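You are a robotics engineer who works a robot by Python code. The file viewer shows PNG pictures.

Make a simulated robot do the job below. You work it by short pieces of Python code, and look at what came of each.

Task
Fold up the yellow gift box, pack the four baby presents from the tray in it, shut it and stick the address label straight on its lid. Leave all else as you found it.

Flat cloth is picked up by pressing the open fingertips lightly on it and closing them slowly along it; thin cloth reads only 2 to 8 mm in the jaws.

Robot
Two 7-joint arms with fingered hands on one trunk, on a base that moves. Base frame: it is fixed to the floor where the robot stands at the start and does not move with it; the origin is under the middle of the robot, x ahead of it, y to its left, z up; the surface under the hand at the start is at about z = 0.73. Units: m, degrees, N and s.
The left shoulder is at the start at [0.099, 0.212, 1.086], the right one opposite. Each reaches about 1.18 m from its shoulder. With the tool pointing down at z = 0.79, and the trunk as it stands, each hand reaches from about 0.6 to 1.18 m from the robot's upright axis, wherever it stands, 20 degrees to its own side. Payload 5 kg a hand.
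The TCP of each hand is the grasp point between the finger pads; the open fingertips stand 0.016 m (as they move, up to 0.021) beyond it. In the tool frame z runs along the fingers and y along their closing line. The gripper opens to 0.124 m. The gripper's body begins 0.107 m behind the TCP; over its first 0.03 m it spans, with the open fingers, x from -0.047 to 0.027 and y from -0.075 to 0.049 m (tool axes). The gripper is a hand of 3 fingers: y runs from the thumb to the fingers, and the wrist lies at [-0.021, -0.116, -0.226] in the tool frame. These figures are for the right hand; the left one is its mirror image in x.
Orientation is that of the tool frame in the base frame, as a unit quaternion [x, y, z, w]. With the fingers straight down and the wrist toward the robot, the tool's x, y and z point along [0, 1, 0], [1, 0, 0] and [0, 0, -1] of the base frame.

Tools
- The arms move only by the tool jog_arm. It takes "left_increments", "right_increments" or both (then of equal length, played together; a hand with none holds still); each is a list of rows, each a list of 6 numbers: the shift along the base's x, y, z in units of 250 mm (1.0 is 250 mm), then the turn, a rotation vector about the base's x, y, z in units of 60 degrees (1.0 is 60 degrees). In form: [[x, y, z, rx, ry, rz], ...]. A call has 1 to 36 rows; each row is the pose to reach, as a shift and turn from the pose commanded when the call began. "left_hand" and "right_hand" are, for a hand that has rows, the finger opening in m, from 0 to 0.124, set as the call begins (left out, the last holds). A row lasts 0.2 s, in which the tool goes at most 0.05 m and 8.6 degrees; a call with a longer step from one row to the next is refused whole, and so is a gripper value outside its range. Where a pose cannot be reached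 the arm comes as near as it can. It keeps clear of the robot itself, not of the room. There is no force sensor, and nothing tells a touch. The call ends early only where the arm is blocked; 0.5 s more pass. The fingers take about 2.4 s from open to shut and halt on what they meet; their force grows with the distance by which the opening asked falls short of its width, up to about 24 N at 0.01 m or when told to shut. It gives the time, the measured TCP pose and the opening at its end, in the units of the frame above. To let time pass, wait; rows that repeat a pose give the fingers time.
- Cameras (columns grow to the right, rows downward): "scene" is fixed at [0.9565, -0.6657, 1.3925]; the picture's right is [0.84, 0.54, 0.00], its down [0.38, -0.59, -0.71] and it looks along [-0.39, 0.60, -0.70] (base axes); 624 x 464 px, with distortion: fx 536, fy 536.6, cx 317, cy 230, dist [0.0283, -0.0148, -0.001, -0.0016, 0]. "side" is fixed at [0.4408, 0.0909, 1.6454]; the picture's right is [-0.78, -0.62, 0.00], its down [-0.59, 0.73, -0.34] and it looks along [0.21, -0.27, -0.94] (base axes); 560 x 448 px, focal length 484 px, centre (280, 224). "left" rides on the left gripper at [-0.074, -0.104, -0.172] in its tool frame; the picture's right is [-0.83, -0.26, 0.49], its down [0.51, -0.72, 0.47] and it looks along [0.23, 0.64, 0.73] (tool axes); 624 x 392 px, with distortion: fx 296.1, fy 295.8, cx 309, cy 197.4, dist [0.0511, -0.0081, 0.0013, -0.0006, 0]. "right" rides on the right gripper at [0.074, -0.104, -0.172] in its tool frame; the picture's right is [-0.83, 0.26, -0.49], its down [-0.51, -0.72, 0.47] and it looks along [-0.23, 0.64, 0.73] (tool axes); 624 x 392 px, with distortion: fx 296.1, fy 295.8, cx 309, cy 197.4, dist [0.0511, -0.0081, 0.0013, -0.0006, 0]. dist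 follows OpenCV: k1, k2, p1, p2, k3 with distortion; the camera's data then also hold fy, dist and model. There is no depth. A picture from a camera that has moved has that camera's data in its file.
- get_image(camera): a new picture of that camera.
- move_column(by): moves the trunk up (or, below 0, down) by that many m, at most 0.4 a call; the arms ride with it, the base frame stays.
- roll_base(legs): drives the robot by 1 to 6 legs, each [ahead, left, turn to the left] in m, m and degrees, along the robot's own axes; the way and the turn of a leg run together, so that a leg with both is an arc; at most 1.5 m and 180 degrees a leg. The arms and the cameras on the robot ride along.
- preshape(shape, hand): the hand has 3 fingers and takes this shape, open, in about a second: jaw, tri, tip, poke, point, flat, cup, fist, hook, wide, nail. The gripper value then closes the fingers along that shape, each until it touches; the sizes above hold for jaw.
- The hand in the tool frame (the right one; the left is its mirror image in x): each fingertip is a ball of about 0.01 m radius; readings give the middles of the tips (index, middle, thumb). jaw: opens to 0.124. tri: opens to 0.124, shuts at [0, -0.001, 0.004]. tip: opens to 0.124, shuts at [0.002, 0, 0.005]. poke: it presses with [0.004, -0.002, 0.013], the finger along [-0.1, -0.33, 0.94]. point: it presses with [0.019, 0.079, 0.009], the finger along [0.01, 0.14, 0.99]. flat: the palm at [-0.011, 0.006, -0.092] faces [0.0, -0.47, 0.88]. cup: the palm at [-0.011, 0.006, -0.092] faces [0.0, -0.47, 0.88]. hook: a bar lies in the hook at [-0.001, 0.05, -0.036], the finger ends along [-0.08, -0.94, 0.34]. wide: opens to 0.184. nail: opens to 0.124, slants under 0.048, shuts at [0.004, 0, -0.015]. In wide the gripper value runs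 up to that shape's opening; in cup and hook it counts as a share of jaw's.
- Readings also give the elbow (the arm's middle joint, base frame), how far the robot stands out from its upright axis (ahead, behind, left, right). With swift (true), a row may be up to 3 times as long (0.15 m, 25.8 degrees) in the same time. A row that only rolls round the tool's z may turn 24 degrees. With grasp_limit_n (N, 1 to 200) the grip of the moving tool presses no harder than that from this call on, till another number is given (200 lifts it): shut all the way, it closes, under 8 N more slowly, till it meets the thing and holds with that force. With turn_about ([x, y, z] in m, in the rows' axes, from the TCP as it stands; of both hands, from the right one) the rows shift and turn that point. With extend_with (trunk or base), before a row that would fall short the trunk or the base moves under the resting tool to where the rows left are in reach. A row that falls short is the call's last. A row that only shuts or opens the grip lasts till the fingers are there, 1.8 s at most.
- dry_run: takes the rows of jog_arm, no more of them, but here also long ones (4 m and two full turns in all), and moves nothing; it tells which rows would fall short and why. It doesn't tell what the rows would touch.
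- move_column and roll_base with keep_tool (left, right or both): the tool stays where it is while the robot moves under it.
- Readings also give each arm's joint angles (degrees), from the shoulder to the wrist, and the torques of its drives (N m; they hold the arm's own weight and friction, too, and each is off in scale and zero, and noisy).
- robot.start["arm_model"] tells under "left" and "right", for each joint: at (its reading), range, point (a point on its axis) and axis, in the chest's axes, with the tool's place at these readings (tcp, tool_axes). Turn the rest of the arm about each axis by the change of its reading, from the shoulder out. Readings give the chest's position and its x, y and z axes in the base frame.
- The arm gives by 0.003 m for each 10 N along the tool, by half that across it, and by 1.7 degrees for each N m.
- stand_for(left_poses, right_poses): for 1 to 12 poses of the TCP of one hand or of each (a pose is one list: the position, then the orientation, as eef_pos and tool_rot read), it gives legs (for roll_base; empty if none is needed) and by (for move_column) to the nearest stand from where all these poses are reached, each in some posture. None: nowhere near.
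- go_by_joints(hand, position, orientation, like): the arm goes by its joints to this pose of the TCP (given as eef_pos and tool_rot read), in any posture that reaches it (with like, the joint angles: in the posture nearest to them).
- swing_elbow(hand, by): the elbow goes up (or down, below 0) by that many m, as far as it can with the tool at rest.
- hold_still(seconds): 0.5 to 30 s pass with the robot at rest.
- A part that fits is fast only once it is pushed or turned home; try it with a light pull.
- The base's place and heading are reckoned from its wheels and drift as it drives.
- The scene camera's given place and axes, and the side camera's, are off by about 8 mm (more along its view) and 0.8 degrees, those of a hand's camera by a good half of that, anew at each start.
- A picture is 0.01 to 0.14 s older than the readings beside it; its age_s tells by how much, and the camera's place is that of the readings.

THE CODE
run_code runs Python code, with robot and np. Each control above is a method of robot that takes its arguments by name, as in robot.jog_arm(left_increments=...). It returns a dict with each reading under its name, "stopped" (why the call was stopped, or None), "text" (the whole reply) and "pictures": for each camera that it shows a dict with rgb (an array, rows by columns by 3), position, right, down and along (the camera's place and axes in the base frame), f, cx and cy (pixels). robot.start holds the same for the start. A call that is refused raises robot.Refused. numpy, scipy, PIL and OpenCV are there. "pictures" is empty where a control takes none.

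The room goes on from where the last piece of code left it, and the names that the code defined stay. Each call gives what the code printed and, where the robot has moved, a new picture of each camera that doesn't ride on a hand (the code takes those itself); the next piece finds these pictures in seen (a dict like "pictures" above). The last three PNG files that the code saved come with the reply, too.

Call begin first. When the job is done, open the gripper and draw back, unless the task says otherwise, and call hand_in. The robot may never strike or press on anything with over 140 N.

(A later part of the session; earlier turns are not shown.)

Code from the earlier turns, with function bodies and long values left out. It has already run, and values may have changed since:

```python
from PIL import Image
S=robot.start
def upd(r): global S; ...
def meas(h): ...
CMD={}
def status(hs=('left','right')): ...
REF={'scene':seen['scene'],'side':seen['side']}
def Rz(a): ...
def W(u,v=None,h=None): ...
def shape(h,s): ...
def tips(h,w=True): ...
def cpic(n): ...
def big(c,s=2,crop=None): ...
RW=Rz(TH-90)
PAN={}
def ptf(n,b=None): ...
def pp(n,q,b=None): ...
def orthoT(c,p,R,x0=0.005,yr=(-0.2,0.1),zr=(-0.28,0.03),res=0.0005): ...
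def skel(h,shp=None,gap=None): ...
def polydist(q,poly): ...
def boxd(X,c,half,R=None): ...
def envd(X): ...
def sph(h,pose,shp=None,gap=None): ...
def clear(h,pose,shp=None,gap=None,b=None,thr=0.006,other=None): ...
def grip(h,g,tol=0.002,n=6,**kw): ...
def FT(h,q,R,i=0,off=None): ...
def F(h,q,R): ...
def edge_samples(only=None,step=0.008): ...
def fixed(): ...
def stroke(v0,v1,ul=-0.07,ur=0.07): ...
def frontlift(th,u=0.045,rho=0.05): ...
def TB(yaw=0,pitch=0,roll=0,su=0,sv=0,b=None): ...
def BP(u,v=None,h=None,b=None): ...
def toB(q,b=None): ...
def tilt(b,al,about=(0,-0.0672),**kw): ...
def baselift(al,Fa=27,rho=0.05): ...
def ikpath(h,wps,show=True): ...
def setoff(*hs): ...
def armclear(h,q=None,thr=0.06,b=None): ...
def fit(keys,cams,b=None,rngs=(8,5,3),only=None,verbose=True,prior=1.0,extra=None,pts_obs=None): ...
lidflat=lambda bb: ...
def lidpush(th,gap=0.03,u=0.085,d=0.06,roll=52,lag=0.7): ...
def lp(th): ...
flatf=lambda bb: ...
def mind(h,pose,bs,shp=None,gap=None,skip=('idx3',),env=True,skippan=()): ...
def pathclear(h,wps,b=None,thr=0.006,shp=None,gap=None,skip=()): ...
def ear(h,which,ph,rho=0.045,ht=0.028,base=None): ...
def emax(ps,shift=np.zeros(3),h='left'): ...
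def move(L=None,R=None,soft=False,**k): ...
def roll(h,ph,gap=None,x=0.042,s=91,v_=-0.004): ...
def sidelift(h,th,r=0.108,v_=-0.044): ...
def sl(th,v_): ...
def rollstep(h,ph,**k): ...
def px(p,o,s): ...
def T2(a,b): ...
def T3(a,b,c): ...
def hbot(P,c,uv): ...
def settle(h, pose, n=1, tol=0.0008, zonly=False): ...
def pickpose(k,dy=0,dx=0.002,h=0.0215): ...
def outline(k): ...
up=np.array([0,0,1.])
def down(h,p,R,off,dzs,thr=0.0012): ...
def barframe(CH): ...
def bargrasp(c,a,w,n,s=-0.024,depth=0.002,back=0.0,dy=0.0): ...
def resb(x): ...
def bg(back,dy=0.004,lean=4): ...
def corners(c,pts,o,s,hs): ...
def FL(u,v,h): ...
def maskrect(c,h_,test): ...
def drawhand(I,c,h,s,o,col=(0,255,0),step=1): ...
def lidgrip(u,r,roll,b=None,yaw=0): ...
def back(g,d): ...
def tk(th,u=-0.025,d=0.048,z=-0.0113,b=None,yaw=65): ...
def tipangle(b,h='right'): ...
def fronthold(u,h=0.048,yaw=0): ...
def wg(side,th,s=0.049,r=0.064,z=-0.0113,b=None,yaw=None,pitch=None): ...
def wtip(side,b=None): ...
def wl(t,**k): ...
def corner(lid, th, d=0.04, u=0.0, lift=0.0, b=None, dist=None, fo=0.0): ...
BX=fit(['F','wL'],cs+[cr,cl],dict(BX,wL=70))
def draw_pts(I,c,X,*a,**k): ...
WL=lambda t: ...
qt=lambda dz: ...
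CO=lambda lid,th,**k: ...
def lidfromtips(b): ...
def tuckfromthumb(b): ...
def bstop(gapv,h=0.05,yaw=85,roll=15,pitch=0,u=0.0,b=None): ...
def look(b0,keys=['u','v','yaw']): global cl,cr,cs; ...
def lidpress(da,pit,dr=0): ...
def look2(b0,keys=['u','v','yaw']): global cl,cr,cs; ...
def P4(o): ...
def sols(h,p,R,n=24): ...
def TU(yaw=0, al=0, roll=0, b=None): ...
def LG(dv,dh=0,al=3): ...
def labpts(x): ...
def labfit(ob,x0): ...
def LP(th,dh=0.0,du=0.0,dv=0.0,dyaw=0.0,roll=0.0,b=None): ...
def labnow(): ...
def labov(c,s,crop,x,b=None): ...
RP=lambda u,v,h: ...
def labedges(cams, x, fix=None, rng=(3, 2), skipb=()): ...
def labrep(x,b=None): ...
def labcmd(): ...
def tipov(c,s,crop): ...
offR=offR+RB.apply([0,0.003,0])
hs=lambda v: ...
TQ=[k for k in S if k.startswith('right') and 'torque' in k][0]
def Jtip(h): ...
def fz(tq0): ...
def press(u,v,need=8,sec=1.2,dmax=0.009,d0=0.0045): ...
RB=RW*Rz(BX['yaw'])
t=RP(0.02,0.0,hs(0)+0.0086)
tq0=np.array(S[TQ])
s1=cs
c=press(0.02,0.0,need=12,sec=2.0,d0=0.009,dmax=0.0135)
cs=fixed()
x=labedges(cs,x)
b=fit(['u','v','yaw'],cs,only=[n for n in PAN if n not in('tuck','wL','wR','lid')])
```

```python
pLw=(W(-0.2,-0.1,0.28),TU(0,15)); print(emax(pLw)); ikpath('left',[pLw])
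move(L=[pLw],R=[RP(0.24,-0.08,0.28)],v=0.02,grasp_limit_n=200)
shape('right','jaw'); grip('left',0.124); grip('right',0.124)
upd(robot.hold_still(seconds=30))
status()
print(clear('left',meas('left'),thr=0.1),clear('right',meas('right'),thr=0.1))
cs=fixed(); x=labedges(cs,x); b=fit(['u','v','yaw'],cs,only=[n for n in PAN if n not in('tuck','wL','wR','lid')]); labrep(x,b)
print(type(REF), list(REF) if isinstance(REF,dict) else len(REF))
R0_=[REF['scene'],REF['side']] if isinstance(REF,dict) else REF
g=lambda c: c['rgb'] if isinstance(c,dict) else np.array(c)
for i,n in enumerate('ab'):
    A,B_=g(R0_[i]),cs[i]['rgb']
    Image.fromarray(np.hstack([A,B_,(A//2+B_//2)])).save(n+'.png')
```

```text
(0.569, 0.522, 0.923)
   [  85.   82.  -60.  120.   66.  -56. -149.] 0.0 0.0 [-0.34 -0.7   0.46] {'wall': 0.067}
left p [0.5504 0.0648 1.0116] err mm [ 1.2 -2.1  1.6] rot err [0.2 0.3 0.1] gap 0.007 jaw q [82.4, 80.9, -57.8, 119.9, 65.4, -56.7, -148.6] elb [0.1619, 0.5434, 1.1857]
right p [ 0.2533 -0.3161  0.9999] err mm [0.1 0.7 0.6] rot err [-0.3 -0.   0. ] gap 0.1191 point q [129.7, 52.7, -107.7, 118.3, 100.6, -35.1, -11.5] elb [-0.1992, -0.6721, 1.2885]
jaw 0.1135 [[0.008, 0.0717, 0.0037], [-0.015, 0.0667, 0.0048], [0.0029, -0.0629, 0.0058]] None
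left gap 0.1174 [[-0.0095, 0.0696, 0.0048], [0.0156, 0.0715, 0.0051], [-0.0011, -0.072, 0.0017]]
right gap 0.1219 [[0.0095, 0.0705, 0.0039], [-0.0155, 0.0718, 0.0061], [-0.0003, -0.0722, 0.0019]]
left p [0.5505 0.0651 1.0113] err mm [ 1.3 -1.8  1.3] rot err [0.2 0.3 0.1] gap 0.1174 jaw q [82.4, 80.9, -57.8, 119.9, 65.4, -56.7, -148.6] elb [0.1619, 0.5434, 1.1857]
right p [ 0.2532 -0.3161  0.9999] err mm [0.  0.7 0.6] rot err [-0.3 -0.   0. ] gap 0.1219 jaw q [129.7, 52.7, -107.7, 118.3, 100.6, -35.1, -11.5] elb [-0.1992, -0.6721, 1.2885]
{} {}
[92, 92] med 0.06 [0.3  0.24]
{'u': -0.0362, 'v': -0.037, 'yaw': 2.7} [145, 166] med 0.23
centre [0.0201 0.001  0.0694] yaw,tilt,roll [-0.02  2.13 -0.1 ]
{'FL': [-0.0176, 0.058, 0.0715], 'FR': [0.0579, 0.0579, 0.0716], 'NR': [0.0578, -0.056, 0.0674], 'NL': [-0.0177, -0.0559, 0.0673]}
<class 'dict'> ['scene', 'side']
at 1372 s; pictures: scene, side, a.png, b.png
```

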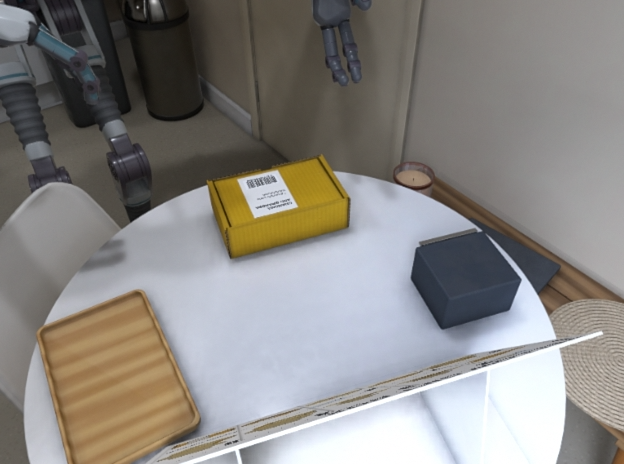

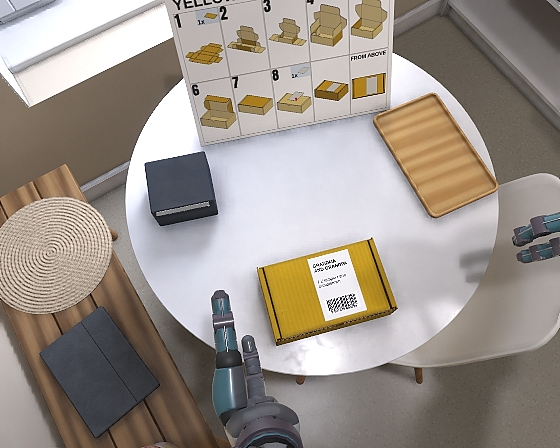

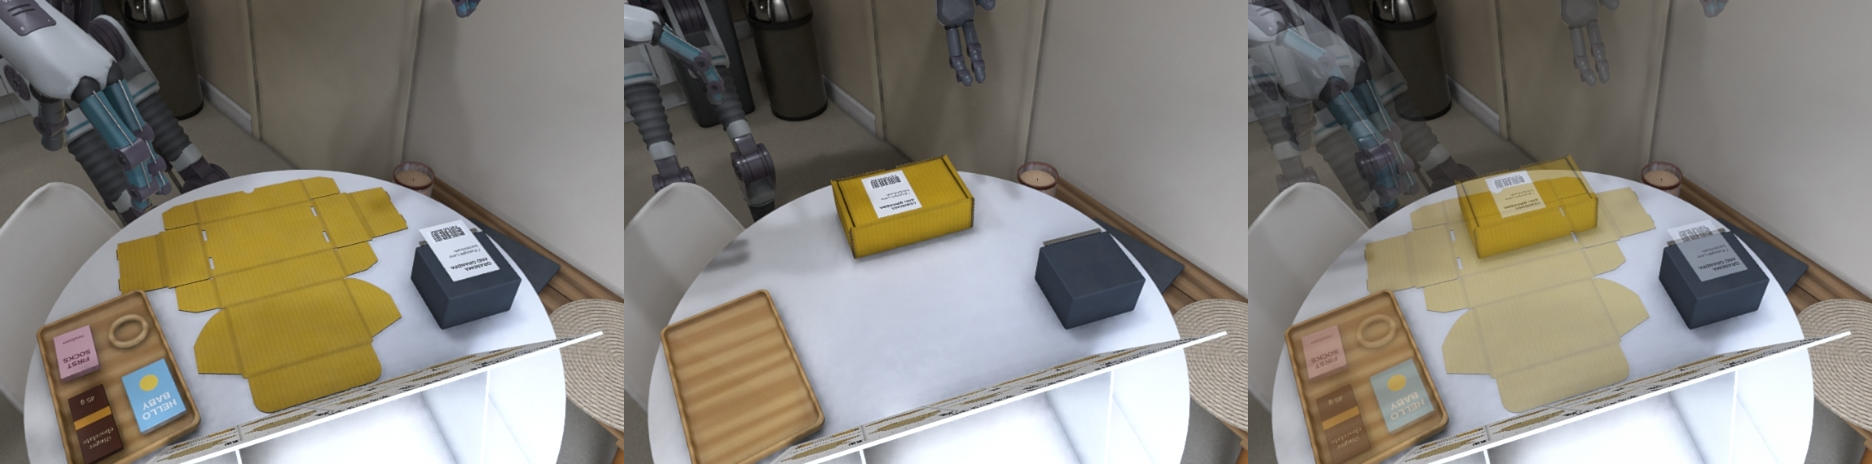

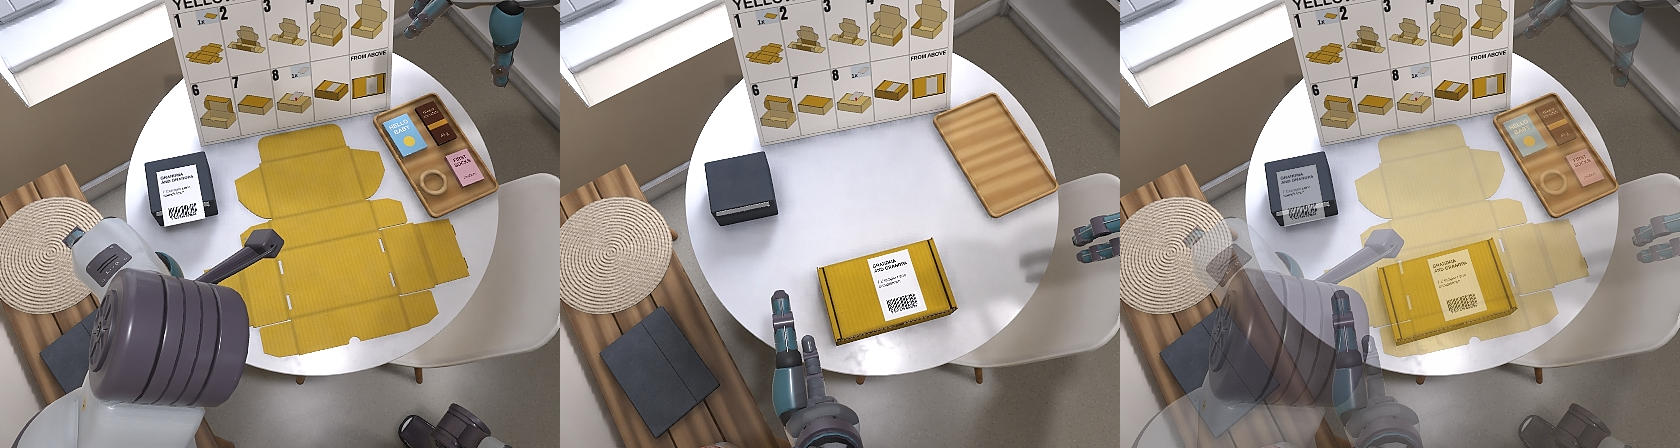

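Request:
hand_in()

```text
Handed in.
```

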